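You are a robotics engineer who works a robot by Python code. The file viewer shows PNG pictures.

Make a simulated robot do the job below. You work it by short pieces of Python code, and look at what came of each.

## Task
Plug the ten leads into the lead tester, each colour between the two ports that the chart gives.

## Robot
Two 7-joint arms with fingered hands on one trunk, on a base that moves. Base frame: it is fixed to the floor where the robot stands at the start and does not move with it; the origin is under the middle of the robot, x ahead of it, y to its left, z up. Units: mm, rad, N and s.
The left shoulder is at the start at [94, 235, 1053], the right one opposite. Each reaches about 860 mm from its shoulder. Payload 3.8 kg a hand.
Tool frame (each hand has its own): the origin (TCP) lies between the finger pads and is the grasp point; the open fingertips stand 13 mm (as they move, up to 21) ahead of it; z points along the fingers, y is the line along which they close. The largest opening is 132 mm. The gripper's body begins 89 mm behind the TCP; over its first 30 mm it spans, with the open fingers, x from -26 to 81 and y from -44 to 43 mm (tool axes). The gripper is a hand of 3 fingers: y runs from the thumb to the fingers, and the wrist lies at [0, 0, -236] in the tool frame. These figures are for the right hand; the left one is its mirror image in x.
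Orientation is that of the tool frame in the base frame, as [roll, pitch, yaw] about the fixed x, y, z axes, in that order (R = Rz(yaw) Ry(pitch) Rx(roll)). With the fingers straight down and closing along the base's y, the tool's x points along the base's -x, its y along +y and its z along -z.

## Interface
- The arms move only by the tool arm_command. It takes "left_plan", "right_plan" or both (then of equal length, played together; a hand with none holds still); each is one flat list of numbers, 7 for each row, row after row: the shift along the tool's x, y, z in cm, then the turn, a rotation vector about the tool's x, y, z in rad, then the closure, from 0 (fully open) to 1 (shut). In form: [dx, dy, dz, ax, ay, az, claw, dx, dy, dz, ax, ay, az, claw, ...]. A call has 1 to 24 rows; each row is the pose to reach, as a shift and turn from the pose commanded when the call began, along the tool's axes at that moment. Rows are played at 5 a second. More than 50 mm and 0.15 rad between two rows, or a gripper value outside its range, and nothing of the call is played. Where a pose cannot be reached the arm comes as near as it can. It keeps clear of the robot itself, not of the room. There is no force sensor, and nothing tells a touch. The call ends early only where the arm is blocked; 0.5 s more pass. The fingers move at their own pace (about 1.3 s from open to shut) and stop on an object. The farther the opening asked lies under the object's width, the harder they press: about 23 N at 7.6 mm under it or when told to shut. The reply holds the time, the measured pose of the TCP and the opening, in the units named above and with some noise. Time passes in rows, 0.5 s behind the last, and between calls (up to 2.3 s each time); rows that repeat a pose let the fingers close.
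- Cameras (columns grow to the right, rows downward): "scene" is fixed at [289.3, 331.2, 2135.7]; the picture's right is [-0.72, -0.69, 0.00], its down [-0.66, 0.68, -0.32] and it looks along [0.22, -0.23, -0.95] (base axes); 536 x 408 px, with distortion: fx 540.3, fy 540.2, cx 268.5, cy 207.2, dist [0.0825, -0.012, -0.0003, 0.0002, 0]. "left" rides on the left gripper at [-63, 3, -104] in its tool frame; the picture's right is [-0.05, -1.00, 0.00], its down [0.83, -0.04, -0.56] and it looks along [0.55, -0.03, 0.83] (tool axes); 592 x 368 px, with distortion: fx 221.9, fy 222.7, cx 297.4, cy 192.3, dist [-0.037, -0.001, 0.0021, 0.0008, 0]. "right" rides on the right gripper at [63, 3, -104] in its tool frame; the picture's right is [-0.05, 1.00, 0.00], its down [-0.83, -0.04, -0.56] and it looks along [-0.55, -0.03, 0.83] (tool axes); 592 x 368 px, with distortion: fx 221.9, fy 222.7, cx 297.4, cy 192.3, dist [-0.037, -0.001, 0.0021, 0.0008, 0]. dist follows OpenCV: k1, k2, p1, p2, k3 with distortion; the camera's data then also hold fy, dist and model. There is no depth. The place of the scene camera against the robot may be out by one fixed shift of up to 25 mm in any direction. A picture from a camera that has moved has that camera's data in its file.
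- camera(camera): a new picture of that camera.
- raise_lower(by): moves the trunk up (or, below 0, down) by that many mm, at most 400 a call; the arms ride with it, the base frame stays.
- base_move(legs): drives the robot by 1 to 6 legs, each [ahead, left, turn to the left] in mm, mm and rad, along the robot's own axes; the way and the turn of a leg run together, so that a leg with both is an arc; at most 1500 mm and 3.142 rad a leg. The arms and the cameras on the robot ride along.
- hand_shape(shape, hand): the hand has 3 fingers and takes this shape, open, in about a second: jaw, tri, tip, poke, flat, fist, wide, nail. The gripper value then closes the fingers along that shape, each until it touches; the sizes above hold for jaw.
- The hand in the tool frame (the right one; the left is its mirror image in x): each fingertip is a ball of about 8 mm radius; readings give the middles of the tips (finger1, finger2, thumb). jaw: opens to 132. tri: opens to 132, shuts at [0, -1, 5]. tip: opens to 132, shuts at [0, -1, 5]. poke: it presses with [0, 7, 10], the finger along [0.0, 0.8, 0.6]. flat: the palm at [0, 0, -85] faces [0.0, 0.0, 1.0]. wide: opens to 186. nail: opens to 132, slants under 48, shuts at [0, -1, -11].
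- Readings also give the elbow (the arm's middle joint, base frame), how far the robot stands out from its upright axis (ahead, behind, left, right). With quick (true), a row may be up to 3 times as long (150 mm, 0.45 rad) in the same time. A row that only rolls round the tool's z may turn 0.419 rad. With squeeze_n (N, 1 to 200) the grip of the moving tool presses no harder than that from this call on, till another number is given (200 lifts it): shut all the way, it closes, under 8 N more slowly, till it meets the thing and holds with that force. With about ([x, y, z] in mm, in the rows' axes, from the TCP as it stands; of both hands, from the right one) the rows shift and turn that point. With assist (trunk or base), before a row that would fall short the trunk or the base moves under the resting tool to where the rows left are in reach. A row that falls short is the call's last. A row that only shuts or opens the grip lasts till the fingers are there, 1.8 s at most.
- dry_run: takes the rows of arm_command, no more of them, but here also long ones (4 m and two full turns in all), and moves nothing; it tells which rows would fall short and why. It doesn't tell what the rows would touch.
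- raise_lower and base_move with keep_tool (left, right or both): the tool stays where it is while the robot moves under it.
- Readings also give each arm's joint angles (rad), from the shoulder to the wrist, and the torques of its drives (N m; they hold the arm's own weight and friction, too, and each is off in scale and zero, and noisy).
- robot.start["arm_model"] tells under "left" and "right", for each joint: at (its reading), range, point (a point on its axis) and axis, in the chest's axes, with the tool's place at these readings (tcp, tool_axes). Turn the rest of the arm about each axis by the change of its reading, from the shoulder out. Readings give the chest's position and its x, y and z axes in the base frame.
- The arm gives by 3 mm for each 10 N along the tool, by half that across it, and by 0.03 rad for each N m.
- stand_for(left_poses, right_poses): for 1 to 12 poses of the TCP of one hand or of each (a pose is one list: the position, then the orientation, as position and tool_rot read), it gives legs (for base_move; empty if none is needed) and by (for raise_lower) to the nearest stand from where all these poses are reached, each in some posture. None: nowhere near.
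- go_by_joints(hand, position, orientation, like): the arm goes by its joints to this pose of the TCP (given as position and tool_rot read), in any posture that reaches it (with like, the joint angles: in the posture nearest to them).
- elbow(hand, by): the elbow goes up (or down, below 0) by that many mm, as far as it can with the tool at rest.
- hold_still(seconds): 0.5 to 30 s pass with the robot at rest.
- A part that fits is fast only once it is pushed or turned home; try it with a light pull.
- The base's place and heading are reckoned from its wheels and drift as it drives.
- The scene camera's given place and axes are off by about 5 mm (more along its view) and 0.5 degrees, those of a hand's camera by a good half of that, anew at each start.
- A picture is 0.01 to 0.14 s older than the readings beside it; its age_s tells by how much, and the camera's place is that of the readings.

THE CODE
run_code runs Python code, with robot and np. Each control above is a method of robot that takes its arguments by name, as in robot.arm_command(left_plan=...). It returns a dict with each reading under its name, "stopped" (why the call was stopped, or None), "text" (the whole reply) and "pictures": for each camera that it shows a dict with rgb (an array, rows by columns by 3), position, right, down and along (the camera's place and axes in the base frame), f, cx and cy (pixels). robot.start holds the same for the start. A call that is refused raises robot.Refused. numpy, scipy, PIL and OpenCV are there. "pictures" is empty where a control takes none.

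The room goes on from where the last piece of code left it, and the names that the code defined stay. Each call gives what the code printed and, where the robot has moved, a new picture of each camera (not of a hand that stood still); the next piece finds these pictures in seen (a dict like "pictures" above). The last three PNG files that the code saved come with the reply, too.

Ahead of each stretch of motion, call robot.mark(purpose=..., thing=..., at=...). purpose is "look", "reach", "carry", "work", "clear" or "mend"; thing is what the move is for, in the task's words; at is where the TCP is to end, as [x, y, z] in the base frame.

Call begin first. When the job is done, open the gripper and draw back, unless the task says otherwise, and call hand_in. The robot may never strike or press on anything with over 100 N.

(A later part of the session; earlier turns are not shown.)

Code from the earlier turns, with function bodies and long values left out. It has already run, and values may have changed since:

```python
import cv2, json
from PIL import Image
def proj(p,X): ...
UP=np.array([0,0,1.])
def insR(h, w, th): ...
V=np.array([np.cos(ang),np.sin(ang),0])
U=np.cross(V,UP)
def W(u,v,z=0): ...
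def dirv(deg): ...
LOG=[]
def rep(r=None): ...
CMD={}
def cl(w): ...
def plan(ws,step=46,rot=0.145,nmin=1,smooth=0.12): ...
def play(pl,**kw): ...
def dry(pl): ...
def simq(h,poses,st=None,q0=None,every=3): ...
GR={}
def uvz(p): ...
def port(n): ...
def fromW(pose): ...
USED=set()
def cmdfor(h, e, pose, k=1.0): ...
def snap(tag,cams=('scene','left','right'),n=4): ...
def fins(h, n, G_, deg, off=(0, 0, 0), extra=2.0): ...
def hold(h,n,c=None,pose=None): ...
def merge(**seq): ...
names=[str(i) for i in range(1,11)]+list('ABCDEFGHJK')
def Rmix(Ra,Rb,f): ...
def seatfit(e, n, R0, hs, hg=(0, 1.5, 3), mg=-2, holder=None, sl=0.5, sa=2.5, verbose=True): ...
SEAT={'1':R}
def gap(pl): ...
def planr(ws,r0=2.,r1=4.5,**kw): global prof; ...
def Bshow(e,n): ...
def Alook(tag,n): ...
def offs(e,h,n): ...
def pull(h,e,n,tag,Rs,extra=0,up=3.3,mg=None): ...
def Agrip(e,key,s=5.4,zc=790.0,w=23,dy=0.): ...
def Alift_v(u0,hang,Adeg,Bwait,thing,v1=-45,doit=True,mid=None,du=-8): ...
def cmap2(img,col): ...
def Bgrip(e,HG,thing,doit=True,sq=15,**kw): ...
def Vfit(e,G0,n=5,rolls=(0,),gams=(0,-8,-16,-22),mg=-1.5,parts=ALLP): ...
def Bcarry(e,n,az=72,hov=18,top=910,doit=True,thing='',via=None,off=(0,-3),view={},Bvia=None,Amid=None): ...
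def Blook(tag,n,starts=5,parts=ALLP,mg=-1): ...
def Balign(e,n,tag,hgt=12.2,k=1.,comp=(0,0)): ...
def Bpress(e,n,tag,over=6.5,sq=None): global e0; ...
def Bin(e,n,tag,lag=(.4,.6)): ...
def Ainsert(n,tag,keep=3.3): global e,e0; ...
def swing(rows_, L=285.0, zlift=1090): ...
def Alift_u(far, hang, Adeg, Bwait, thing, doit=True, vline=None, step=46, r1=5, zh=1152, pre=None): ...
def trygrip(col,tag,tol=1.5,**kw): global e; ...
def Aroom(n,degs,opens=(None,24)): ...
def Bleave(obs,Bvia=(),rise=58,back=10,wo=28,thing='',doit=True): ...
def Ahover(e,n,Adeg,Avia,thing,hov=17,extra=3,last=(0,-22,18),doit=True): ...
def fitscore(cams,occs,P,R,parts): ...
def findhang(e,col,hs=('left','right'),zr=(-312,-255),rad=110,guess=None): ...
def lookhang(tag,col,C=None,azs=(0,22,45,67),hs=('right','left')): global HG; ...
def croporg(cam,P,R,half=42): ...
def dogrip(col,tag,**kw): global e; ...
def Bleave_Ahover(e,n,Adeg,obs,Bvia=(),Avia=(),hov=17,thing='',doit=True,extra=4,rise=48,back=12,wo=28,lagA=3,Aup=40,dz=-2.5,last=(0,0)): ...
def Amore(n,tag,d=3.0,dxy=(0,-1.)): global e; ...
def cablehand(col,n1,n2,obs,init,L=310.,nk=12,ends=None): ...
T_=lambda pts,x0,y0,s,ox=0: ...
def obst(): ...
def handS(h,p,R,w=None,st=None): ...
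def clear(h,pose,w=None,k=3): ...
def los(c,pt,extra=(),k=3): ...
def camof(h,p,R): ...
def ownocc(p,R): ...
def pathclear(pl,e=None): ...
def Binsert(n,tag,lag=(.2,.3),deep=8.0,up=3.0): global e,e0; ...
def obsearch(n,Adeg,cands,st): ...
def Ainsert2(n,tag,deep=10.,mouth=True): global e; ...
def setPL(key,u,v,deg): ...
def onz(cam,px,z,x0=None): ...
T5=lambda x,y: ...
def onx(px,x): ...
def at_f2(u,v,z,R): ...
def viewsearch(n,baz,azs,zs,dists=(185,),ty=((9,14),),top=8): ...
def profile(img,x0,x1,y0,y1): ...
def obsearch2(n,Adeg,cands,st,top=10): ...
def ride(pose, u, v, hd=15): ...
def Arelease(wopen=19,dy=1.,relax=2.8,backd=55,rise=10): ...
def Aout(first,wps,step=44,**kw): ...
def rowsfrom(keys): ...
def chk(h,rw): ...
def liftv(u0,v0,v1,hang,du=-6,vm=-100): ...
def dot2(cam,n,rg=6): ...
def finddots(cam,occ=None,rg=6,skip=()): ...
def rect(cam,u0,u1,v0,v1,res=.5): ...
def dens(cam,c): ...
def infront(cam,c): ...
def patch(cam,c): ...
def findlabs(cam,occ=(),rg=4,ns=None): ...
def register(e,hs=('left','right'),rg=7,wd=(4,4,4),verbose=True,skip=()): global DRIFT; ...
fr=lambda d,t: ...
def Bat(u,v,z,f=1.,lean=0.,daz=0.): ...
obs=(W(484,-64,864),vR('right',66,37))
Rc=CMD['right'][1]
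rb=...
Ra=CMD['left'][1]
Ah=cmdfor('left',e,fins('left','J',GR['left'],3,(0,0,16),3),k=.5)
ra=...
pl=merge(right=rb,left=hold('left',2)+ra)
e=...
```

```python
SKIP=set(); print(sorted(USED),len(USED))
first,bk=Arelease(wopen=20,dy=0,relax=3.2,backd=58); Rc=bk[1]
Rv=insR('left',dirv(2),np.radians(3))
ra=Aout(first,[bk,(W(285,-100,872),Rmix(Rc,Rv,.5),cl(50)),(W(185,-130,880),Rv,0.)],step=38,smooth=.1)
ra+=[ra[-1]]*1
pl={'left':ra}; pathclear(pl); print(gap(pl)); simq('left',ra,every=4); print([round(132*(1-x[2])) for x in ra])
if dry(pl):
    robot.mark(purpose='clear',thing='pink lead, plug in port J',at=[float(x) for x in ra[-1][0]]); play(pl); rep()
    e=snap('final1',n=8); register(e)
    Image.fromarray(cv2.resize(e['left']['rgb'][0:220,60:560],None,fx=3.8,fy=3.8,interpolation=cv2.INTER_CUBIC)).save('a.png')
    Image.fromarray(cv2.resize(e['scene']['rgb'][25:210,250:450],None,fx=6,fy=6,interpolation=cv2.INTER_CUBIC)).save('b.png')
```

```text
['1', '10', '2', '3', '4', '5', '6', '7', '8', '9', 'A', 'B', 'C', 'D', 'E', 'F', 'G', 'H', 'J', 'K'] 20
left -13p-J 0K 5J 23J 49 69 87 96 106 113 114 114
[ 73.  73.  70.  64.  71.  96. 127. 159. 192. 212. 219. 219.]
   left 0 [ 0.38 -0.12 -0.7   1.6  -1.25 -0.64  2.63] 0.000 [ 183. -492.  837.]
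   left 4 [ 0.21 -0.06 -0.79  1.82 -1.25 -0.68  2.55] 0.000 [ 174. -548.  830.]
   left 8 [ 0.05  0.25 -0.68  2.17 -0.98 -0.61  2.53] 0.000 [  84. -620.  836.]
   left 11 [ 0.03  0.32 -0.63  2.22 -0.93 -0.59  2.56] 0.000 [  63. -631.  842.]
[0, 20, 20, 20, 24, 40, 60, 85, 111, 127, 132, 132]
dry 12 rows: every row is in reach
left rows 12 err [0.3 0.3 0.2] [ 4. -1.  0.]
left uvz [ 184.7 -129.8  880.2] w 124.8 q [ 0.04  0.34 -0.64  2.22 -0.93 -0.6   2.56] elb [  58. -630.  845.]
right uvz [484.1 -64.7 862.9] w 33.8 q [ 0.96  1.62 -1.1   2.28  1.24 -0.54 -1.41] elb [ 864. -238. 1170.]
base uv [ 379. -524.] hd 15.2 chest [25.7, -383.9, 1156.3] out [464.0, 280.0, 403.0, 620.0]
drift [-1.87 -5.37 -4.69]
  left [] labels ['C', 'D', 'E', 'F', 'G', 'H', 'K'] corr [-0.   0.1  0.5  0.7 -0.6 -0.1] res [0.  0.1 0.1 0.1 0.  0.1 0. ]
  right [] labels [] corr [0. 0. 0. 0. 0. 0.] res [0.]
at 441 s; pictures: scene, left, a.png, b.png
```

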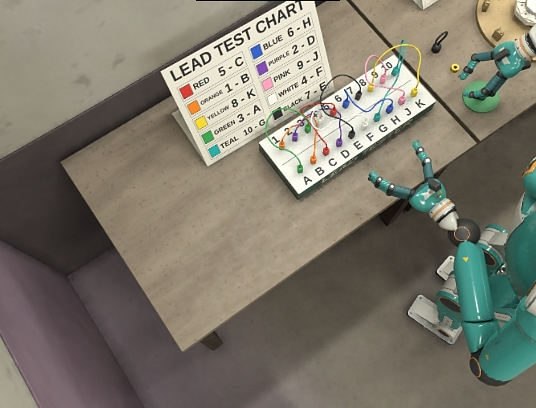

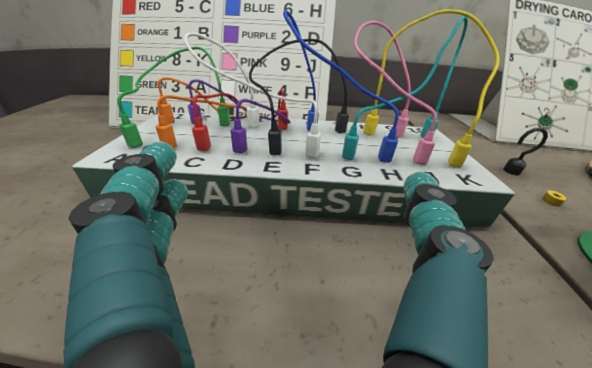

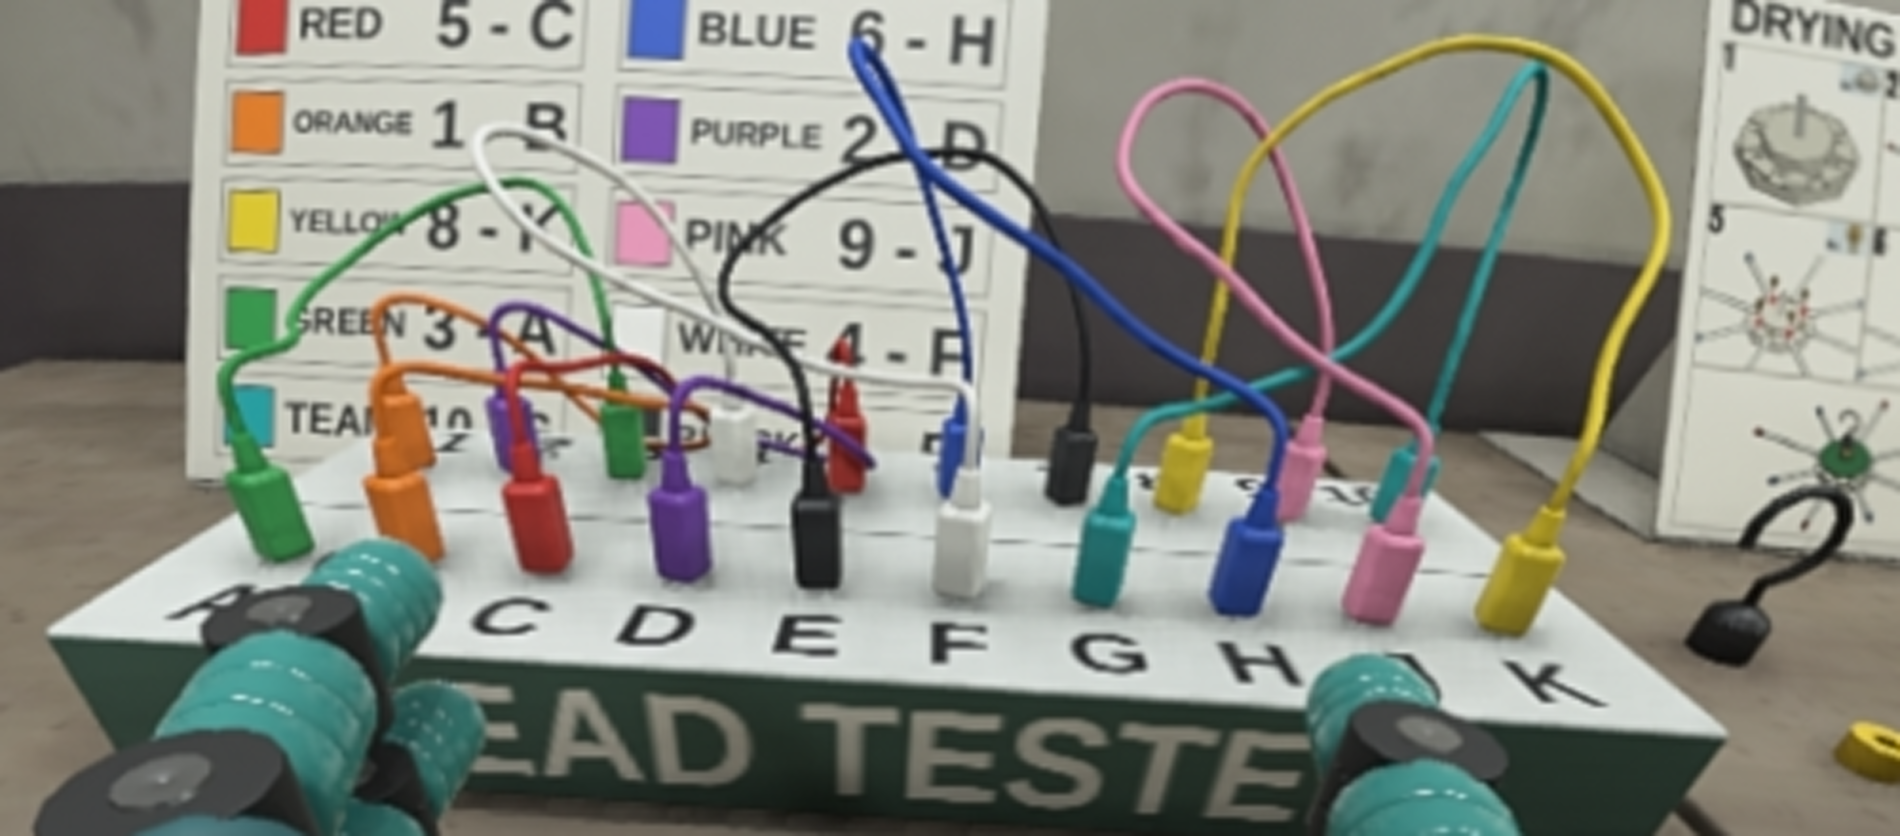

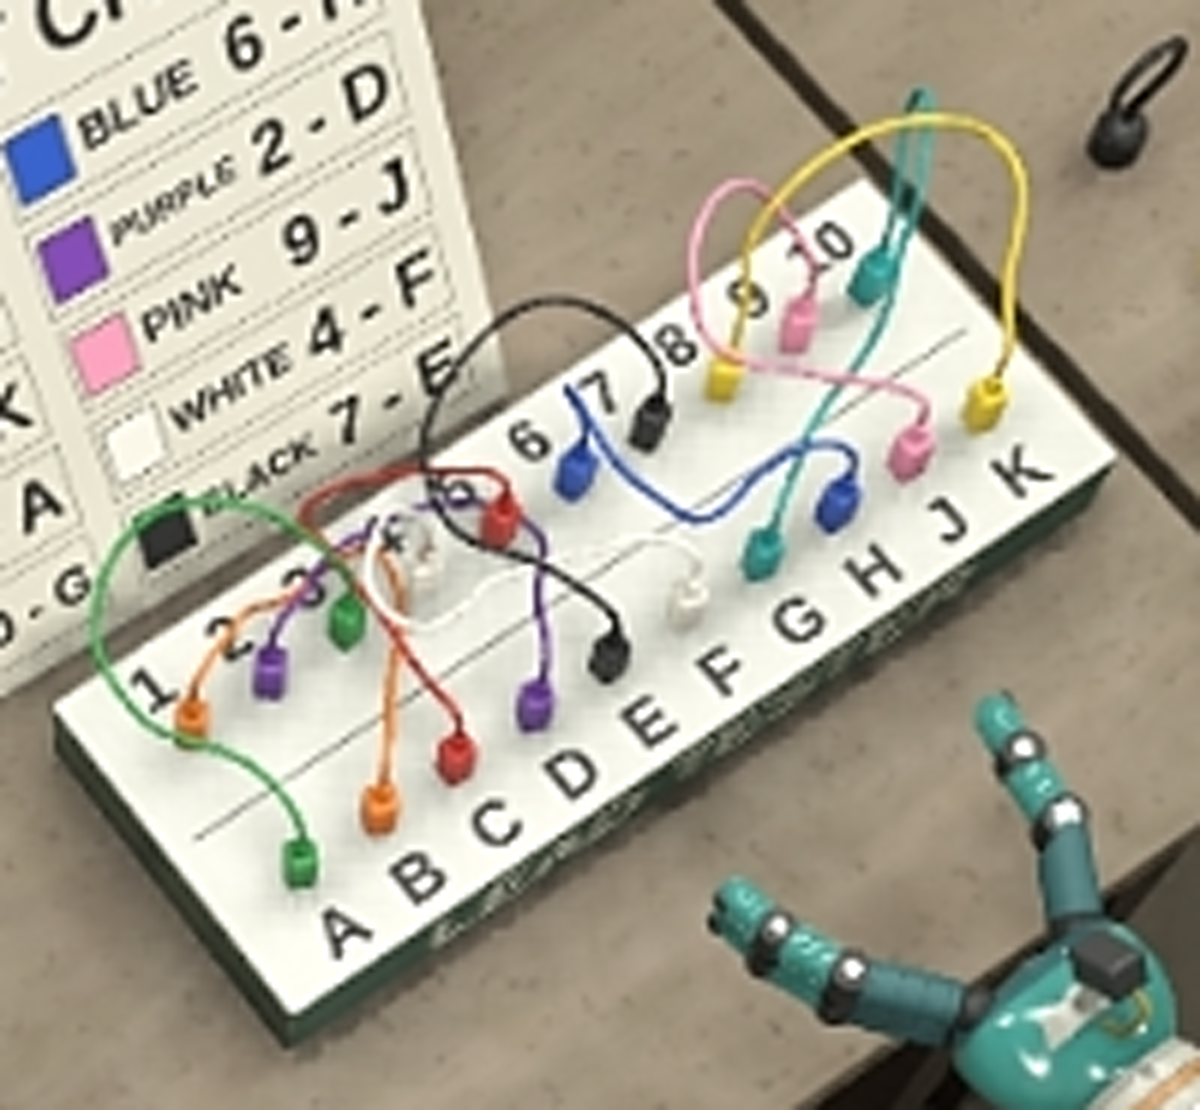

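```python
print([n for n in names if n not in SEAT])
def upR(az): return np.c_[-UP,dirv(az),np.cross(-UP,dirv(az))]
def seatall(e,ns,hs,show=True):
    ims=[]; H={}
    for n in ns:
        Rs=[SEAT[n]] if n in SEAT else []
        if n in SEAT:
            y=SEAT[n][:,1]; Rs=[upR(np.degrees(np.arctan2(-y@U,y@V)))]
        else: Rs=[upR(a) for a in (0,22,45,67)]
        for R0_ in Rs:
            try:
                P,R,im=seatfit(e,n,R0_,hs,hg=(0,1.5,3),mg=0,sa=1.5); H[n]=P[2]-port(n)[2]
            except Exception as ex: print(n,'fail',ex); continue
        ims.append(cv2.resize(im[100:560,190:460],None,fx=.68,fy=.68,interpolation=cv2.INTER_AREA))
    return H,ims
Hf,i1=seatall(e,[n for n in names if n.isalpha()],('left',)); Hb,i2=seatall(e,[n for n in names if not n.isalpha()],('left',))
Image.fromarray(np.concatenate([np.concatenate(i2,1),np.concatenate(i1,1)],0)).save('a.png')
```

```text
['10', 'G']
seat A ('left',) height 0.2 +-0.4 others [np.float64(0.2), np.float64(0.2)] play [-0.1 -0.1] lean [-0.3 -0.1] roll -3.2 score 0.86
seat B ('left',) height 0.3 +-0.4 others [np.float64(0.3), np.float64(0.3)] play [0.1 0.1] lean [0.3 0.1] roll -2.5 score 0.84
seat C ('left',) height 0.9 +-0.4 others [np.float64(0.9), np.float64(0.9)] play [-0.1 -0.1] lean [-0.9  0.1] roll -1.2 score 0.87
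seat D ('left',) height 0.3 +-0.4 others [np.float64(0.3), np.float64(0.3)] play [0.1 0. ] lean [0.6 0.3] roll 1.1 score 0.88
seat E ('left',) height 0.6 +-0.5 others [np.float64(0.6), np.float64(0.6)] play [-0.4 -0. ] lean [-1.8  0.1] roll -0.5 score 0.87
seat F ('left',) height 0.5 +-0.5 others [np.float64(0.5), np.float64(0.5)] play [-0.1 -0.1] lean [-0.3  0.4] roll -1.7 score 0.73
seat G ('left',) height 0.9 +-0.5 others [np.float64(0.9), np.float64(0.9)] play [-0.3  0.1] lean [0.1 0. ] roll -9.4 score 0.80
seat G ('left',) height 0.9 +-0.5 others [np.float64(0.9), np.float64(0.9)] play [-0.3  0.1] lean [0.1 0.1] roll -30.2 score 0.79
seat G ('left',) height 0.8 +-0.5 others [np.float64(0.8), np.float64(0.8)] play [-0.1  0. ] lean [-0.1  0.1] roll 25.2 score 0.87
seat G ('left',) height 0.8 +-0.5 others [np.float64(0.8), np.float64(0.8)] play [-0.1  0. ] lean [-0.1  0.2] roll 4.0 score 0.87
seat H ('left',) height 0.5 +-0.4 others [np.float64(0.5), np.float64(0.5)] play [ 0.1 -0.1] lean [ 0.5 -0.3] roll -2.7 score 0.88
seat J ('left',) height 1.2 +-0.4 others [np.float64(1.2), np.float64(1.2)] play [-0.2  0. ] lean [-0.3  0.9] roll -2.9 score 0.80
seat K ('left',) height 1.1 +-0.4 others [np.float64(1.1), np.float64(1.1)] play [-0.1  0. ] lean [-0.5  1. ] roll -3.4 score 0.86
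seat 1 ('left',) height 0.3 +-0.5 others [np.float64(0.3), np.float64(0.3)] play [-0.2 -0.2] lean [-0.4 -0. ] roll 3.0 score 0.51
seat 2 ('left',) height 0.3 +-0.5 others [np.float64(0.3), np.float64(0.3)] play [0. 0.] lean [0.4 0.1] roll -7.2 score 0.82
seat 3 ('left',) height 2.3 +-0.6 others [np.float64(2.3), np.float64(2.1)] play [0.2 0.1] lean [0.8 0.3] roll 2.6 score 0.66
seat 4 ('left',) height -0.7 +-0.5 others [np.float64(-0.6), np.float64(-0.5)] play [-0.1 -0. ] lean [0.3 0.3] roll -3.9 score 0.62
seat 5 ('left',) height 0.1 +-0.5 others [np.float64(0.1), np.float64(0.1)] play [0. 0.] lean [ 0.8 -0.1] roll -1.6 score 0.69
seat 6 ('left',) height 0.3 +-0.5 others [np.float64(0.3), np.float64(0.3)] play [ 0.4 -0. ] lean [ 0.8 -0.1] roll 5.1 score 0.71
seat 7 ('left',) height 0.2 +-0.5 others [np.float64(0.2), np.float64(0.2)] play [-0.  0.] lean [ 0.5 -0.3] roll -7.8 score 0.88
seat 8 ('left',) height 0.0 +-0.5 others [np.float64(0.0), np.float64(0.0)] play [-0.  0.] lean [ 0.4 -0.3] roll 1.3 score 0.78
seat 9 ('left',) height 0.8 +-0.4 others [np.float64(0.8), np.float64(0.8)] play [-0.1  0. ] lean [ 0.3 -0.1] roll -2.8 score 0.60
seat 10 ('left',) height 1.1 +-0.5 others [np.float64(1.1), np.float64(1.1)] play [ 0.2 -0.1] lean [ 0.6 -0.3] roll 1.3 score 0.77
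seat 10 ('left',) height 1.1 +-0.5 others [np.float64(1.0), np.float64(1.0)] play [ 0.3 -0.2] lean [ 0.5 -0.3] roll 3.9 score 0.78
seat 10 ('left',) height 1.1 +-0.4 others [np.float64(1.1), np.float64(1.0)] play [ 0.3 -0.2] lean [ 0.5 -0.3] roll -12.3 score 0.79
seat 10 ('left',) height 1.1 +-0.5 others [np.float64(1.1), np.float64(1.1)] play [ 0.2 -0.1] lean [ 0.6 -0.3] roll 18.5 score 0.76
at 441 s; pictures: a.png
```

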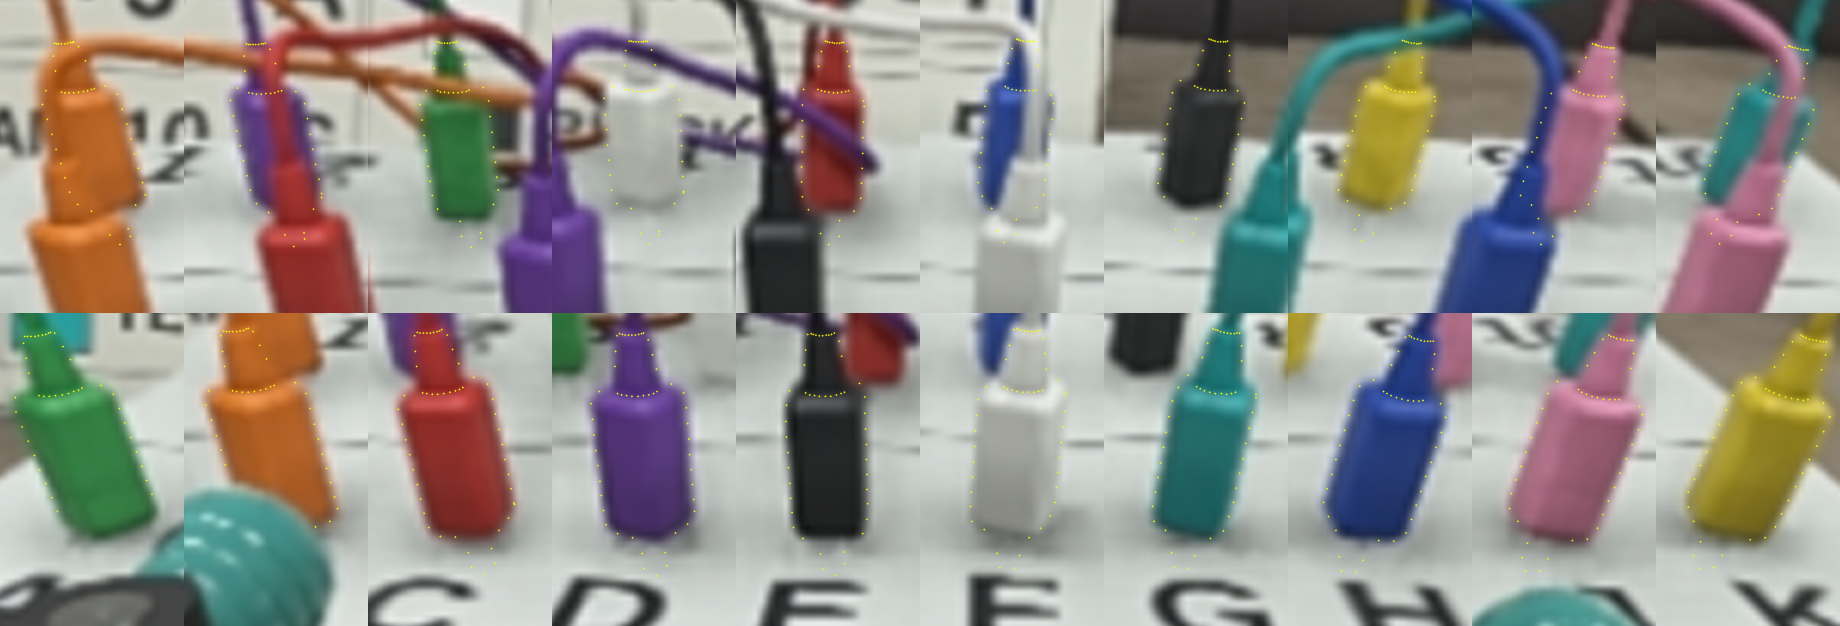

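```python
import inspect
from PIL import Image
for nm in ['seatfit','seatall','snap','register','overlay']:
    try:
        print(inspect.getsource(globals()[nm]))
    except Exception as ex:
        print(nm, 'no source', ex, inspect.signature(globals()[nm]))
print(type(LOG), list(LOG.keys())[-12:] if isinstance(LOG,dict) else len(LOG))
print(e.keys() if isinstance(e,dict) else type(e))
P={}
for c in ['scene','left','right']:
    r=robot.camera(camera=c)
    P[c]=r['pictures'][c]
    im=Image.fromarray(P[c]['rgb'])
    im.resize((im.width*2,im.height*2),Image.LANCZOS).save(f'/tmp/fin_{c}.png')
print(r['text'][:1500])
```

```text
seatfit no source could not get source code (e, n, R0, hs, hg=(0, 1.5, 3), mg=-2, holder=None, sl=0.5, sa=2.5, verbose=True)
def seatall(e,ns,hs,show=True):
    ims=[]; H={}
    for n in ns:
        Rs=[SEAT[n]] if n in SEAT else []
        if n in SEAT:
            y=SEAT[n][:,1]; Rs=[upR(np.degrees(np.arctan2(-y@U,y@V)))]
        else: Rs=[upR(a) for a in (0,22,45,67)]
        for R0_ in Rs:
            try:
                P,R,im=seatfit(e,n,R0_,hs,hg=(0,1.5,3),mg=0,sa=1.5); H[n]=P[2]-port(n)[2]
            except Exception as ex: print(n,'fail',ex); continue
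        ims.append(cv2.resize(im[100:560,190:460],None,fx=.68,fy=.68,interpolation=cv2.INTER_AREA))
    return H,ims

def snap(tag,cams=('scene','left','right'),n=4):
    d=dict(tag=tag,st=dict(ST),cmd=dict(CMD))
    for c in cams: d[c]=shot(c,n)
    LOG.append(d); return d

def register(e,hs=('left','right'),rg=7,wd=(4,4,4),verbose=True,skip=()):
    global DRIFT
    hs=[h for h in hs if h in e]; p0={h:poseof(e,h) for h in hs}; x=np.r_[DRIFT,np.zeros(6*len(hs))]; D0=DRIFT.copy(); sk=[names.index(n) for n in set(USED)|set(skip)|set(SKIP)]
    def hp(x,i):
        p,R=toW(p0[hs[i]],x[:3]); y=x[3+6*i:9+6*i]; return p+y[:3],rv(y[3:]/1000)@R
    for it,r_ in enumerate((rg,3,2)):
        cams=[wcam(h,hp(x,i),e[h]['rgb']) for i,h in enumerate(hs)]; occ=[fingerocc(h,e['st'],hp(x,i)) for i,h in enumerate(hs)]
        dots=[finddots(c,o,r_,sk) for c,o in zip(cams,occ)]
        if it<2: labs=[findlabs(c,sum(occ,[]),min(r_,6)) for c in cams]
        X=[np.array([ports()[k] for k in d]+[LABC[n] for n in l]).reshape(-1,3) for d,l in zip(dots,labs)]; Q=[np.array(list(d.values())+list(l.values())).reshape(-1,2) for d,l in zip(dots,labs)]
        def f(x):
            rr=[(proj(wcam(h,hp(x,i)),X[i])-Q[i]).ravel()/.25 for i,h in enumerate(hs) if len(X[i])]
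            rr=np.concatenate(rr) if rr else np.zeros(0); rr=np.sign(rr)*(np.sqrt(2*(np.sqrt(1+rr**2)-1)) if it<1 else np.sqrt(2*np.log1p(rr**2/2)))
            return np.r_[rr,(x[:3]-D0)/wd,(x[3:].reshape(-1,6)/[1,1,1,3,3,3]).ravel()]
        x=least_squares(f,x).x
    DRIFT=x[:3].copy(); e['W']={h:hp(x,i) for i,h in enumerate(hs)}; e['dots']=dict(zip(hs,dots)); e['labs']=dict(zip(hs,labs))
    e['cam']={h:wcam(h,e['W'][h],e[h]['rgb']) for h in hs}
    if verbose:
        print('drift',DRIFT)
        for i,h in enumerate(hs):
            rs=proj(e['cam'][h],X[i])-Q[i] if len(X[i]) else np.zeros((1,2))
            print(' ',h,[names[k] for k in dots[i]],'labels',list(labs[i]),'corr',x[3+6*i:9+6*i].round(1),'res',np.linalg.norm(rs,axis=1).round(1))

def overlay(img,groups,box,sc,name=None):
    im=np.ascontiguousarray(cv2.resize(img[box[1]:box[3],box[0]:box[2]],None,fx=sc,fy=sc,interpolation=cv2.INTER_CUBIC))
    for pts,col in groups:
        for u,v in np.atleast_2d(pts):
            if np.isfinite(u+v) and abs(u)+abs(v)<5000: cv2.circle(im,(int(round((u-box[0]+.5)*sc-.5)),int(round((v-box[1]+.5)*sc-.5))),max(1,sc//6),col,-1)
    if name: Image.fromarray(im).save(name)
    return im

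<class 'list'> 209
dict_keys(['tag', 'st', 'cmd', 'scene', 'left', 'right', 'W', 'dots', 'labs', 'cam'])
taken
at 441 s; pictures: fin_scene.png, fin_left.png, fin_right.png
```

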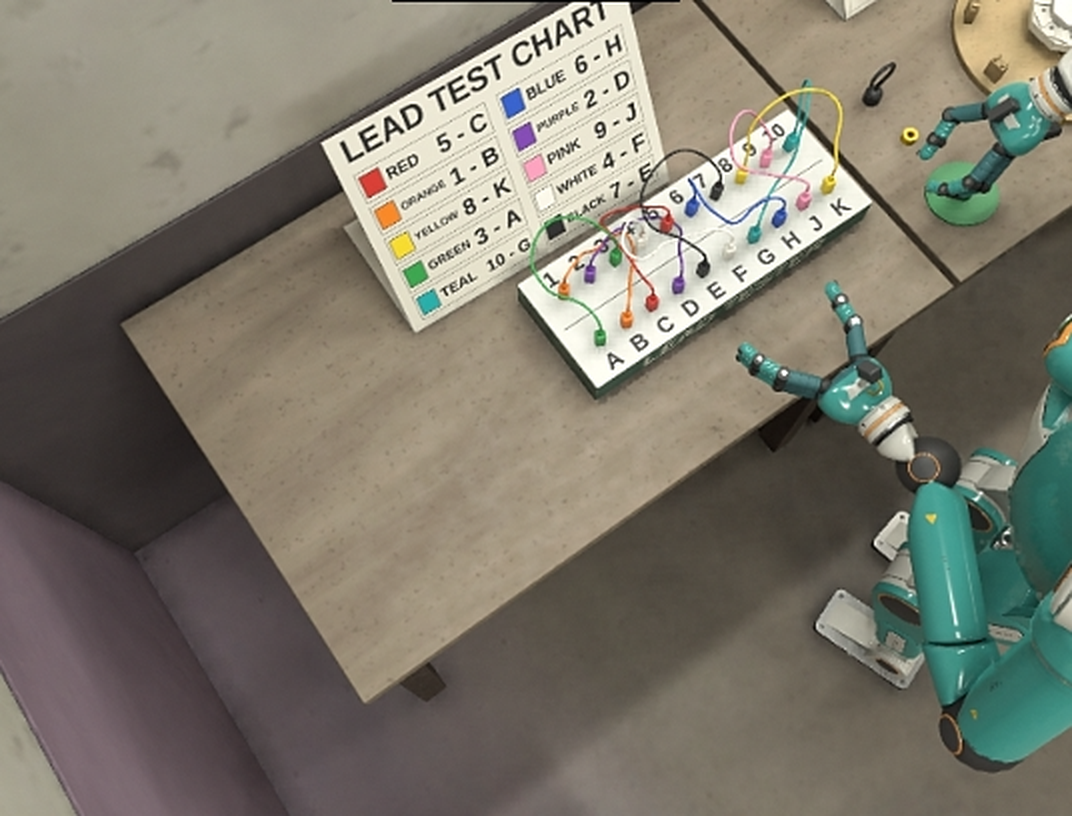

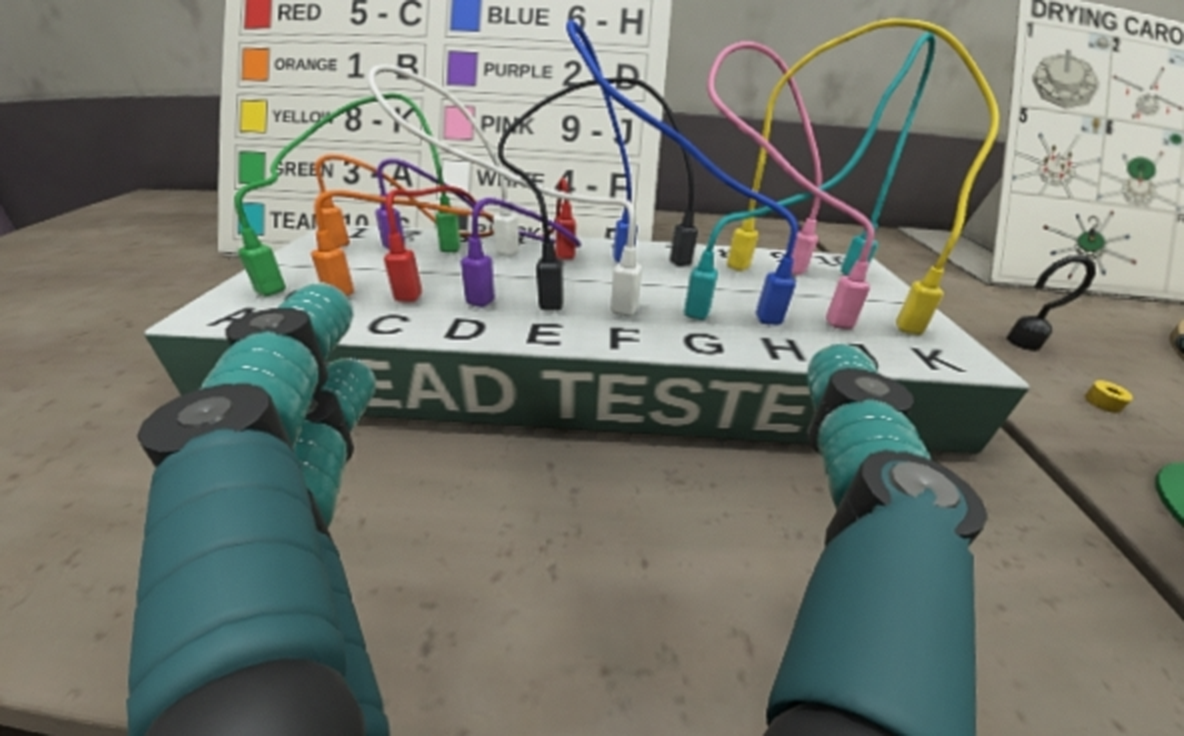

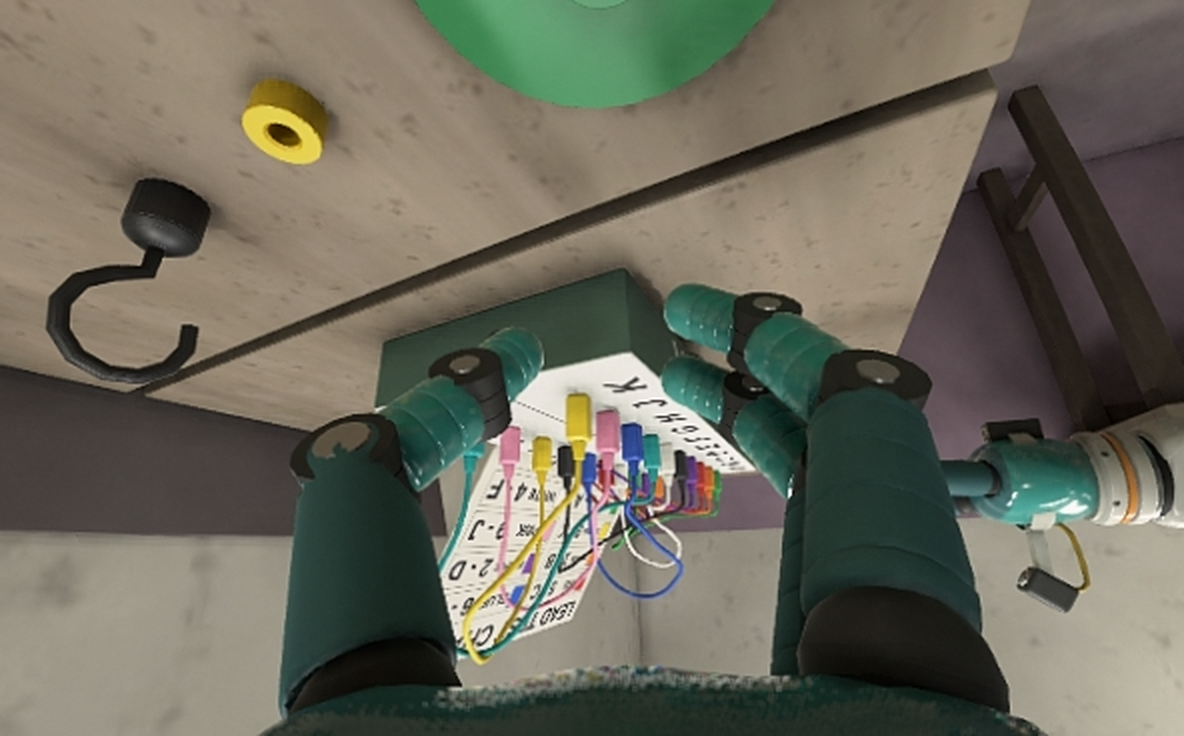

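```python
print([ (i,d['tag']) for i,d in enumerate(LOG) if i>150])
def crop(cam,img,n,half=22,sc=8,flip=False):
    c=proj(cam,np.array([port(n)+[0,0,12]]))[0]
    x0,y0=int(c[0]-half),int(c[1]-half)
    if x0<0 or y0<0 or x0+2*half>img.shape[1] or y0+2*half>img.shape[0]: return np.zeros((2*half*sc,2*half*sc,3),np.uint8)
    im=np.clip(img[y0:y0+2*half,x0:x0+2*half],0,255).astype(np.uint8)
    im=cv2.resize(im,None,fx=sc,fy=sc,interpolation=cv2.INTER_CUBIC)
    if flip: im=np.ascontiguousarray(im[::-1,::-1])
    cv2.putText(im,n,(5,25),cv2.FONT_HERSHEY_SIMPLEX,.9,(255,0,255),2)
    return im
r1=np.hstack([crop(e['cam']['left'],e['left']['rgb'],n) for n in ['3','C','J','K']])
r2=np.hstack([crop(e['cam']['right'],e['right']['rgb'],n,flip=True) for n in ['K','J','9','10']])
Image.fromarray(np.vstack([r1,r2])).save('/tmp/z1.png')
# stored views in which port 3 / C / 10 are near
for n in ['3','C','10']:
    out=[]
    for i,d in enumerate(LOG):
        if 'cam' in d:
            for h,cm in d['cam'].items():
                p=d['W'][h][0]
                q=proj(cm,np.array([port(n)]))[0]
                if 20<q[0]<570 and 20<q[1]<350:
                    out.append((i,d['tag'],h,int(np.linalg.norm(p-port(n)))))
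    print(n,[o for o in out if o[3]<110][-25:])
```

```text
[(151, 'black_hang1'), (152, 'black_hang2'), (153, 'black_B_grip'), (154, 'black_B_hover'), (155, 'black_B_al'), (156, 'black_B_in'), (157, 'black_B_press'), (158, 'black_B_pull'), (159, 'black_A_hover'), (160, 'black_A_mouth'), (161, 'black_A_press'), (162, 'black_A_pull'), (163, 'black_done'), (164, 'yel_A_above'), (165, 'yel_A_grip'), (166, 'yel_A_grip2'), (167, 'yel_lifted'), (168, 'yel_base'), (169, 'yel_hang'), (170, 'yel_hang2'), (171, 'yel_hang3'), (172, 'yel_B_grip'), (173, 'yel_B_grip2'), (174, 'yel_hang4'), (175, 'yel_hang5_0'), (176, 'yel_hang5_1'), (177, 'yel_B_grip3'), (178, 'yel_B_hover'), (179, 'yel_B_al'), (180, 'yel_B_in'), (181, 'yel_B_press'), (182, 'yel_B_pull'), (183, 'yel_B_done'), (184, 'yel_B_up'), (185, 'yel_A_hover'), (186, 'yel_A_mouth'), (187, 'yel_A_press'), (188, 'yel_A_pull'), (189, 'pink_A_above'), (190, 'pink_A_grip'), (191, 'pink_lifted'), (192, 'pink_base'), (193, 'pink_hang'), (194, 'pink_hang2'), (195, 'pink_hang3'), (196, 'pink_hang4'), (197, 'pink_B_grip'), (198, 'pink_B_hover'), (199, 'pink_B_al'), (200, 'pink_B_in'), (201, 'pink_B_press'), (202, 'pink_B_pull'), (203, 'pink_B_up'), (204, 'pink_A_hover'), (205, 'pink_A_mouth'), (206, 'pink_A_press'), (207, 'pink_A_pull'), (208, 'final1')]
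3 [(74, 'purp_A_press', 'left', 97), (75, 'purp_A_pull', 'left', 98), (82, 'green_B_hover', 'right', 41), (83, 'green_B_al', 'right', 36), (84, 'green_B_in', 'right', 32), (85, 'green_B_press', 'right', 22), (86, 'green_B_pull', 'right', 24), (97, 'red_B_hover', 'right', 92), (98, 'red_B_al', 'right', 87), (99, 'red_B_in', 'right', 86), (100, 'red_B_press', 'right', 83), (101, 'red_B_pull', 'right', 83), (103, 'red_A_hover', 'left', 93), (104, 'red_A_mouth', 'left', 90), (105, 'red_A_press', 'left', 89), (106, 'red_A_press2', 'left', 88), (107, 'red_A_pull', 'left', 89), (108, 'red_A_pull2', 'left', 89), (116, 'white_B_hover', 'right', 59), (117, 'white_B_al', 'right', 57), (118, 'white_B_in', 'right', 53), (119, 'white_B_press', 'right', 48), (120, 'white_B_pull', 'right', 49), (121, 'white_B_press2', 'right', 48), (122, 'white_B_done', 'right', 48)]
C [(90, 'green_A_pull', 'left', 87), (96, 'red_B_grip', 'right', 92), (103, 'red_A_hover', 'left', 37), (104, 'red_A_mouth', 'left', 30), (105, 'red_A_press', 'left', 21), (106, 'red_A_press2', 'left', 20), (107, 'red_A_pull', 'left', 21), (108, 'red_A_pull2', 'left', 21), (116, 'white_B_hover', 'right', 102), (117, 'white_B_al', 'right', 102), (118, 'white_B_in', 'right', 99), (119, 'white_B_press', 'right', 97), (120, 'white_B_pull', 'right', 98), (121, 'white_B_press2', 'right', 98), (122, 'white_B_done', 'right', 98), (135, 'blue_B_hover', 'left', 104), (136, 'blue_B_al', 'left', 105), (137, 'blue_B_in', 'left', 105), (138, 'blue_B_press', 'left', 104), (139, 'blue_B_pull', 'left', 103), (159, 'black_A_hover', 'left', 93), (160, 'black_A_mouth', 'left', 90), (161, 'black_A_press', 'left', 88), (162, 'black_A_pull', 'left', 88), (163, 'black_done', 'left', 88)]
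10 [(22, 'teal_hover10', 'right', 43), (23, 'teal_in10a', 'right', 29), (24, 'teal_in10b', 'right', 21), (25, 'teal_pull10', 'right', 22), (26, 'teal_pull10b', 'right', 23), (185, 'yel_A_hover', 'left', 93), (186, 'yel_A_mouth', 'left', 91), (187, 'yel_A_press', 'left', 88), (188, 'yel_A_pull', 'left', 89), (198, 'pink_B_hover', 'right', 60), (199, 'pink_B_al', 'right', 56), (200, 'pink_B_in', 'right', 54), (201, 'pink_B_press', 'right', 50), (202, 'pink_B_pull', 'right', 50), (204, 'pink_A_hover', 'left', 102), (205, 'pink_A_mouth', 'left', 102), (206, 'pink_A_press', 'left', 99), (207, 'pink_A_pull', 'left', 99)]
at 441 s; pictures: z1.png
```

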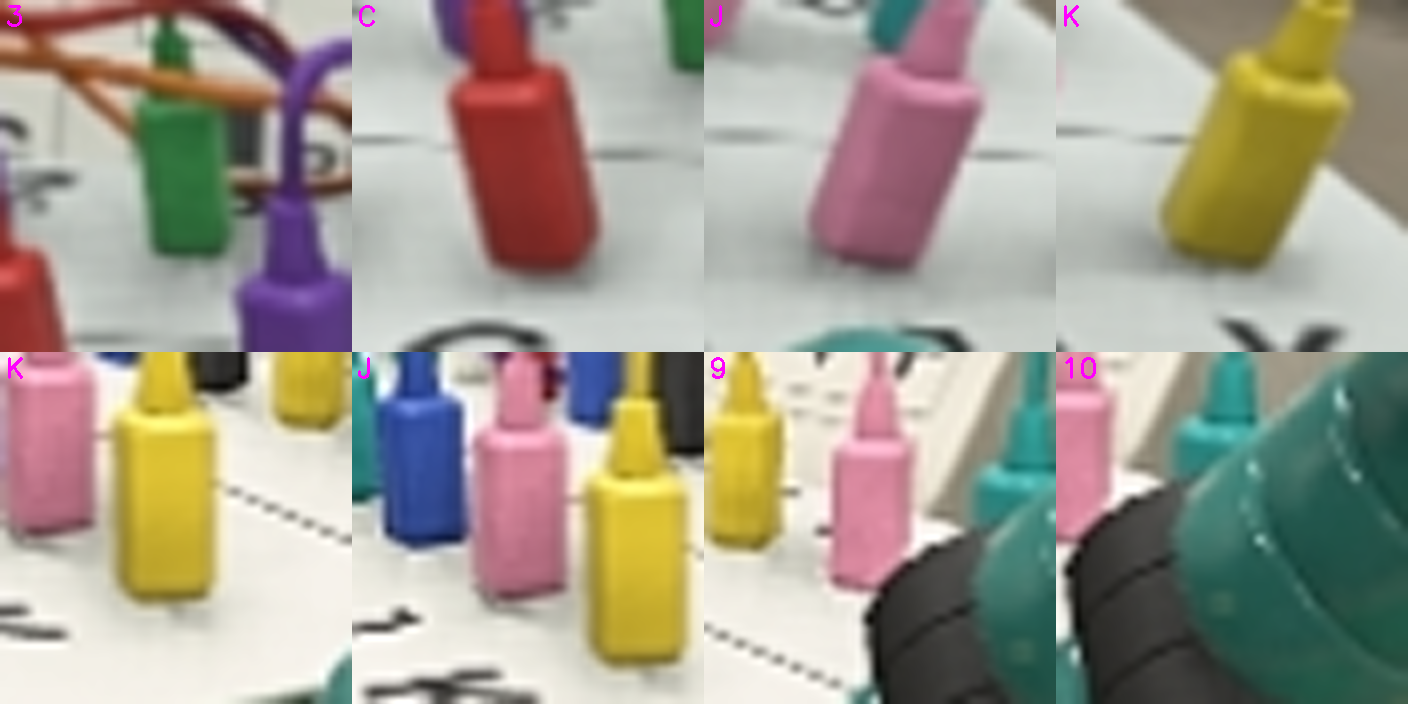

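```python
ims=[]
for i,n,hs in [(122,'3',('right',)),(108,'3',('left',)),(163,'3',('left',)),(163,'C',('left',)),(139,'C',('left',)),(122,'C',('right',)),(202,'10',('right',)),(188,'10',('left',)),(207,'10',('left',)),(207,'G',('left',)),(207,'K',('left',)),(207,'H',('left',))]:
    d=LOG[i]
    print('--',i,d['tag'],n,hs)
    try:
        H,im=seatall(d,[n],hs); print('   H',{k:round(v,2) for k,v in H.items()})
        im=im[0].copy(); cv2.putText(im,f'{i} {n}',(5,20),cv2.FONT_HERSHEY_SIMPLEX,.6,(255,0,255),2); ims.append(im)
    except Exception as ex: print('fail',ex)
h=max(i.shape[0] for i in ims); w=max(i.shape[1] for i in ims)
ims=[cv2.copyMakeBorder(i,0,h-i.shape[0],0,w-i.shape[1],cv2.BORDER_CONSTANT) for i in ims]
while len(ims)%6: ims.append(np.zeros_like(ims[0]))
Image.fromarray(np.vstack([np.hstack(ims[k:k+6]) for k in range(0,len(ims),6)])).save('/tmp/z2.png')
```

```text
-- 122 white_B_done 3 ('right',)
seat 3 ('right',) height 0.2 +-1.2 others [np.float64(0.2), np.float64(0.2)] play [0.1 0.3] lean [0.2 0.2] roll 4.4 score 0.51
   H {'3': np.float64(0.23)}
-- 108 red_A_pull2 3 ('left',)
seat 3 ('left',) height 0.7 +-0.4 others [np.float64(0.3), np.float64(0.3)] play [-0.5 -0.1] lean [ 1.4 -0.1] roll 10.6 score 0.75
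   H {'3': np.float64(0.68)}
-- 163 black_done 3 ('left',)
seat 3 ('left',) height 0.5 +-0.4 others [np.float64(0.3), np.float64(3.2)] play [0.4 0.1] lean [1.1 0.7] roll 3.4 score 0.74
   H {'3': np.float64(0.46)}
-- 163 black_done C ('left',)
seat C ('left',) height 0.8 +-0.4 others [np.float64(0.8), np.float64(0.8)] play [0.1 0.2] lean [-0.8  0.3] roll -6.0 score 0.82
   H {'C': np.float64(0.76)}
-- 139 blue_B_pull C ('left',)
C fail need at least one array to concatenate
fail cannot access local variable 'im' where it is not associated with a value
-- 122 white_B_done C ('right',)
seat C ('right',) height 1.4 +-0.4 others [np.float64(1.4), np.float64(1.4)] play [0.3 0.5] lean [-1.4  1.2] roll -4.1 score 0.75
   H {'C': np.float64(1.42)}
-- 202 pink_B_pull 10 ('right',)
seat 10 ('right',) height 0.4 +-0.6 others [np.float64(0.4), np.float64(0.4)] play [ 0.7 -0.1] lean [ 1.  -1.2] roll 6.0 score 0.84
seat 10 ('right',) height 0.4 +-0.6 others [np.float64(0.4), np.float64(0.2)] play [ 0.6 -0.1] lean [ 0.9 -1.3] roll -15.7 score 0.84
seat 10 ('right',) height -0.3 +-0.8 others [np.float64(0.8), np.float64(2.3)] play [0.6 0.2] lean [ 0.8 -1. ] roll -10.8 score 0.49
seat 10 ('right',) height -0.6 +-0.8 others [np.float64(-1.8), np.float64(2.9)] play [ 0.3 -0.6] lean [ 0.1 -0.1] roll 18.7 score 0.39
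   H {'10': np.float64(-0.6)}
-- 188 yel_A_pull 10 ('left',)
seat 10 ('left',) height 0.7 +-0.4 others [np.float64(0.7), np.float64(0.7)] play [ 0.1 -0.1] lean [ 1.6 -0.4] roll 1.9 score 0.82
seat 10 ('left',) height 0.7 +-0.4 others [np.float64(0.7), np.float64(0.7)] play [ 0. -0.] lean [ 1.7 -0.4] roll -19.3 score 0.81
seat 10 ('left',) height 0.6 +-0.4 others [np.float64(0.6), np.float64(0.6)] play [ 0.4 -0.1] lean [ 1.2 -0.1] roll 25.7 score 0.71
seat 10 ('left',) height 0.7 +-0.5 others [np.float64(0.7), np.float64(0.6)] play [ 0.4 -0.1] lean [ 1.1 -0.2] roll 5.0 score 0.72
   H {'10': np.float64(0.69)}
-- 207 pink_A_pull 10 ('left',)
seat 10 ('left',) height 0.7 +-0.4 others [np.float64(0.7), np.float64(0.7)] play [ 0.1 -0.1] lean [ 1.3 -0.1] roll 0.7 score 0.88
seat 10 ('left',) height 0.7 +-0.4 others [np.float64(0.7), np.float64(0.7)] play [ 0.1 -0.1] lean [ 1.3 -0.1] roll -20.7 score 0.87
seat 10 ('left',) height 0.9 +-0.4 others [np.float64(0.9), np.float64(0.9)] play [ 0.4 -0.1] lean [ 0.8 -0. ] roll 23.7 score 0.74
seat 10 ('left',) height 0.9 +-0.4 others [np.float64(0.9), np.float64(0.9)] play [ 0.4 -0.2] lean [ 0.8 -0. ] roll 2.4 score 0.74
   H {'10': np.float64(0.86)}
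-- 207 pink_A_pull G ('left',)
seat G ('left',) height 1.0 +-0.4 others [np.float64(1.0), np.float64(2.3)] play [-0.1 -0.1] lean [-0.3 -0.3] roll -20.6 score 0.81
seat G ('left',) height 2.4 +-0.5 others [np.float64(1.2), np.float64(1.2)] play [0.1 0.1] lean [-0.5 -0.7] roll -3.3 score 0.61
seat G ('left',) height 1.1 +-0.4 others [np.float64(1.1), np.float64(1.1)] play [-0.  -0.2] lean [-0.3 -0.4] roll 22.1 score 0.81
seat G ('left',) height 1.0 +-0.4 others [np.float64(1.0), np.float64(1.0)] play [-0.  -0.2] lean [-0.3 -0.4] roll 1.3 score 0.81
   H {'G': np.float64(1.04)}
-- 207 pink_A_pull K ('left',)
seat K ('left',) height 0.9 +-0.4 others [np.float64(0.9), np.float64(0.9)] play [-0.2 -0. ] lean [-0.1  0.8] roll -0.7 score 0.82
   H {'K': np.float64(0.95)}
-- 207 pink_A_pull H ('left',)
seat H ('left',) height 0.7 +-0.6 others [np.float64(0.7), np.float64(0.7)] play [0.1 0. ] lean [0.6 0.2] roll -0.3 score 0.94
   H {'H': np.float64(0.66)}
at 441 s; pictures: z2.png
```

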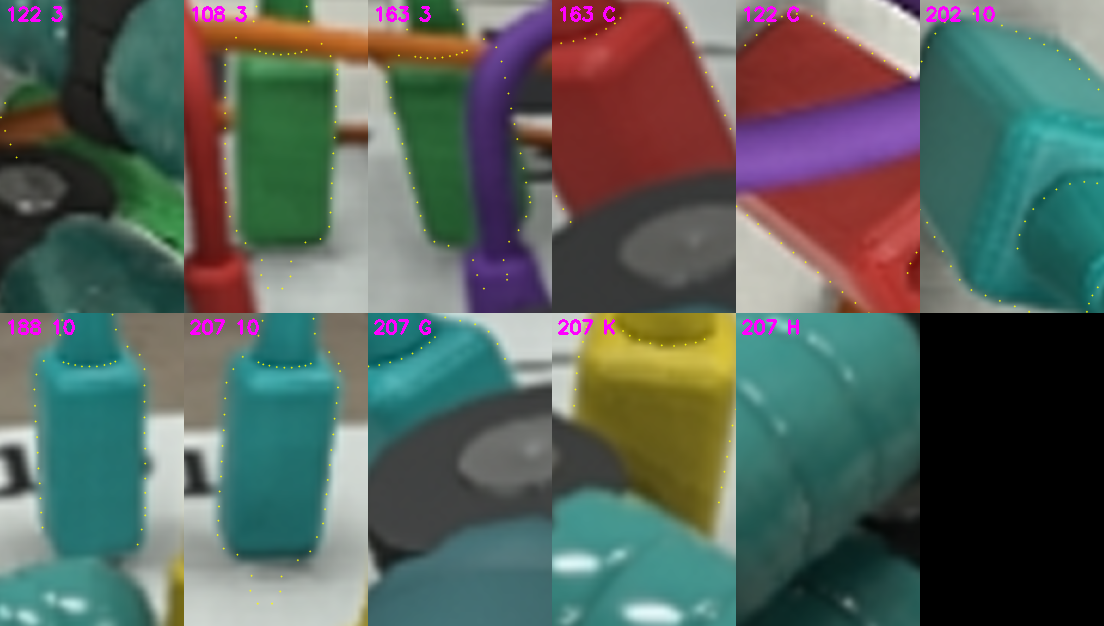

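```python
def tryfit(i,n,hs,holder=None):
    d=LOG[i]
    if 'cam' not in d: print(i,d['tag'],'not registered'); return
    y=SEAT[n][:,1]; R0=upR(np.degrees(np.arctan2(-y@U,y@V)))
    try:
        P_,R_,im=seatfit(d,n,R0,hs,hg=(0,1.5,3),mg=0,sa=1.5,holder=holder,verbose=False)
        print(i,d['tag'],n,hs,'h %.2f'%(P_[2]-port(n)[2]))
        return im
    except Exception as ex: print(i,d['tag'],n,hs,'fail',str(ex)[:40])
for i in range(104,209):
    d=LOG[i]
    if 'cam' not in d: continue
    for h in d['cam']:
        cm=d['cam'][h]
        q=proj(cm,np.array([port('C')+[0,0,12]]))[0]
        dist=np.linalg.norm(d['W'][h][0]-port('C'))
        if 20<q[0]<570 and 20<q[1]<350 and dist<200 and len(d['dots'][h])+len(d.get('labs',{}).get(h,{}))>=3:
            print(i,d['tag'],h,int(dist),q.round(),len(d['dots'][h]),len(d.get('labs',{}).get(h,{})))
```

```text
104 red_A_mouth left 30 [299. 203.] 6 0
104 red_A_mouth right 189 [302. 192.] 9 0
105 red_A_press left 21 [298. 191.] 6 0
105 red_A_press right 189 [301. 192.] 8 0
106 red_A_press2 left 20 [297. 189.] 6 0
106 red_A_press2 right 189 [301. 192.] 8 0
107 red_A_pull left 21 [297. 190.] 6 0
107 red_A_pull right 189 [302. 192.] 8 0
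108 red_A_pull2 left 21 [298. 191.] 6 0
108 red_A_pull2 right 189 [302. 191.] 8 0
109 white_pre right 189 [302. 192.] 8 0
110 white_grip right 190 [301. 192.] 8 0
111 white_grip2 right 189 [301. 192.] 8 0
115 white_B_grip right 160 [240. 218.] 4 0
116 white_B_hover left 143 [330. 197.] 8 0
117 white_B_al left 143 [330. 197.] 8 0
118 white_B_in left 143 [330. 197.] 8 0
119 white_B_press left 144 [330. 197.] 8 0
120 white_B_pull left 143 [330. 197.] 8 0
121 white_B_press2 left 143 [329. 197.] 8 0
122 white_B_done left 143 [329. 197.] 8 0
123 white_A_hover left 128 [ 87. 252.] 7 0
124 white_A_mouth left 126 [ 87. 244.] 5 0
125 white_A_press left 124 [ 73. 233.] 5 0
126 white_A_press2 left 124 [ 72. 232.] 5 0
127 white_A_pull left 124 [ 74. 232.] 5 0
134 blue_B_grip right 166 [252. 235.] 3 0
135 blue_B_hover left 104 [241. 198.] 6 0
136 blue_B_al left 105 [240. 198.] 6 0
137 blue_B_in left 105 [240. 198.] 6 0
138 blue_B_press left 104 [239. 198.] 4 0
139 blue_B_pull left 103 [241. 199.] 5 0
140 blue_base left 118 [198. 208.] 5 0
154 black_B_hover left 144 [176. 171.] 4 0
155 black_B_al left 143 [177. 171.] 4 0
156 black_B_in left 143 [176. 171.] 3 0
157 black_B_press left 144 [175. 170.] 3 0
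158 black_B_pull left 143 [174. 172.] 3 0
159 black_A_hover left 93 [167. 199.] 4 0
160 black_A_mouth left 90 [162. 192.] 3 0
161 black_A_press left 88 [155. 179.] 3 0
162 black_A_pull left 88 [158. 181.] 3 0
163 black_done left 88 [158. 180.] 3 0
208 final1 left 181 [202. 140.] 0 7
at 441 s; pictures: none, as the robot has not moved
```

```python
for i in (105,106,107,108,109,111):
    for n in 'BCD':
        tryfit(i,n,('right',))
ims=[]
for i in (116,122,135,154):
    for n in 'ABCD':
        im=tryfit(i,n,('left',))
        if im is not None and i in (122,154): ims.append(cv2.resize(im[100:560,190:460],None,fx=.9,fy=.9,interpolation=cv2.INTER_AREA))
if ims:
    h=max(i.shape[0] for i in ims); w=max(i.shape[1] for i in ims)
    ims=[cv2.copyMakeBorder(i,0,h-i.shape[0],0,w-i.shape[1],cv2.BORDER_CONSTANT) for i in ims]
    while len(ims)%4: ims.append(np.zeros_like(ims[0]))
    Image.fromarray(np.vstack([np.hstack(ims[k:k+4]) for k in range(0,len(ims),4)])).save('/tmp/z3.png')
d=LOG[109]; 
im=np.clip(d['right']['rgb'],0,255).astype(np.uint8)[150:235,250:355]
Image.fromarray(cv2.resize(im,None,fx=10,fy=10,interpolation=cv2.INTER_CUBIC)).save('/tmp/z4.png')
```

```text
105 red_A_press B ('right',) h -0.47
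105 red_A_press C ('right',) h 2.16
105 red_A_press D ('right',) h 0.05
106 red_A_press2 B ('right',) h -1.01
106 red_A_press2 C ('right',) h 0.98
106 red_A_press2 D ('right',) h 0.01
107 red_A_pull B ('right',) h 0.88
107 red_A_pull C ('right',) h 0.97
107 red_A_pull D ('right',) h 0.08
108 red_A_pull2 B ('right',) fail need at least one array to concatenate
108 red_A_pull2 C ('right',) h 1.38
108 red_A_pull2 D ('right',) h 0.02
109 white_pre B ('right',) h 0.48
109 white_pre C ('right',) h 0.95
109 white_pre D ('right',) h 0.16
111 white_grip2 B ('right',) h 0.63
111 white_grip2 C ('right',) h 0.92
111 white_grip2 D ('right',) h 0.14
116 white_B_hover A ('left',) fail need at least one array to concatenate
116 white_B_hover B ('left',) h 0.67
116 white_B_hover C ('left',) fail need at least one array to concatenate
116 white_B_hover D ('left',) h 0.79
122 white_B_done A ('left',) fail need at least one array to concatenate
122 white_B_done B ('left',) h 0.60
122 white_B_done C ('left',) fail need at least one array to concatenate
122 white_B_done D ('left',) h 0.59
135 blue_B_hover A ('left',) h 0.26
135 blue_B_hover B ('left',) fail need at least one array to concatenate
135 blue_B_hover C ('left',) fail need at least one array to concatenate
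135 blue_B_hover D ('left',) h 1.16
154 black_B_hover A ('left',) h -0.03
154 black_B_hover B ('left',) h 0.05
154 black_B_hover C ('left',) h 0.86
154 black_B_hover D ('left',) h 1.29
at 441 s; pictures: z3.png, z4.png
```

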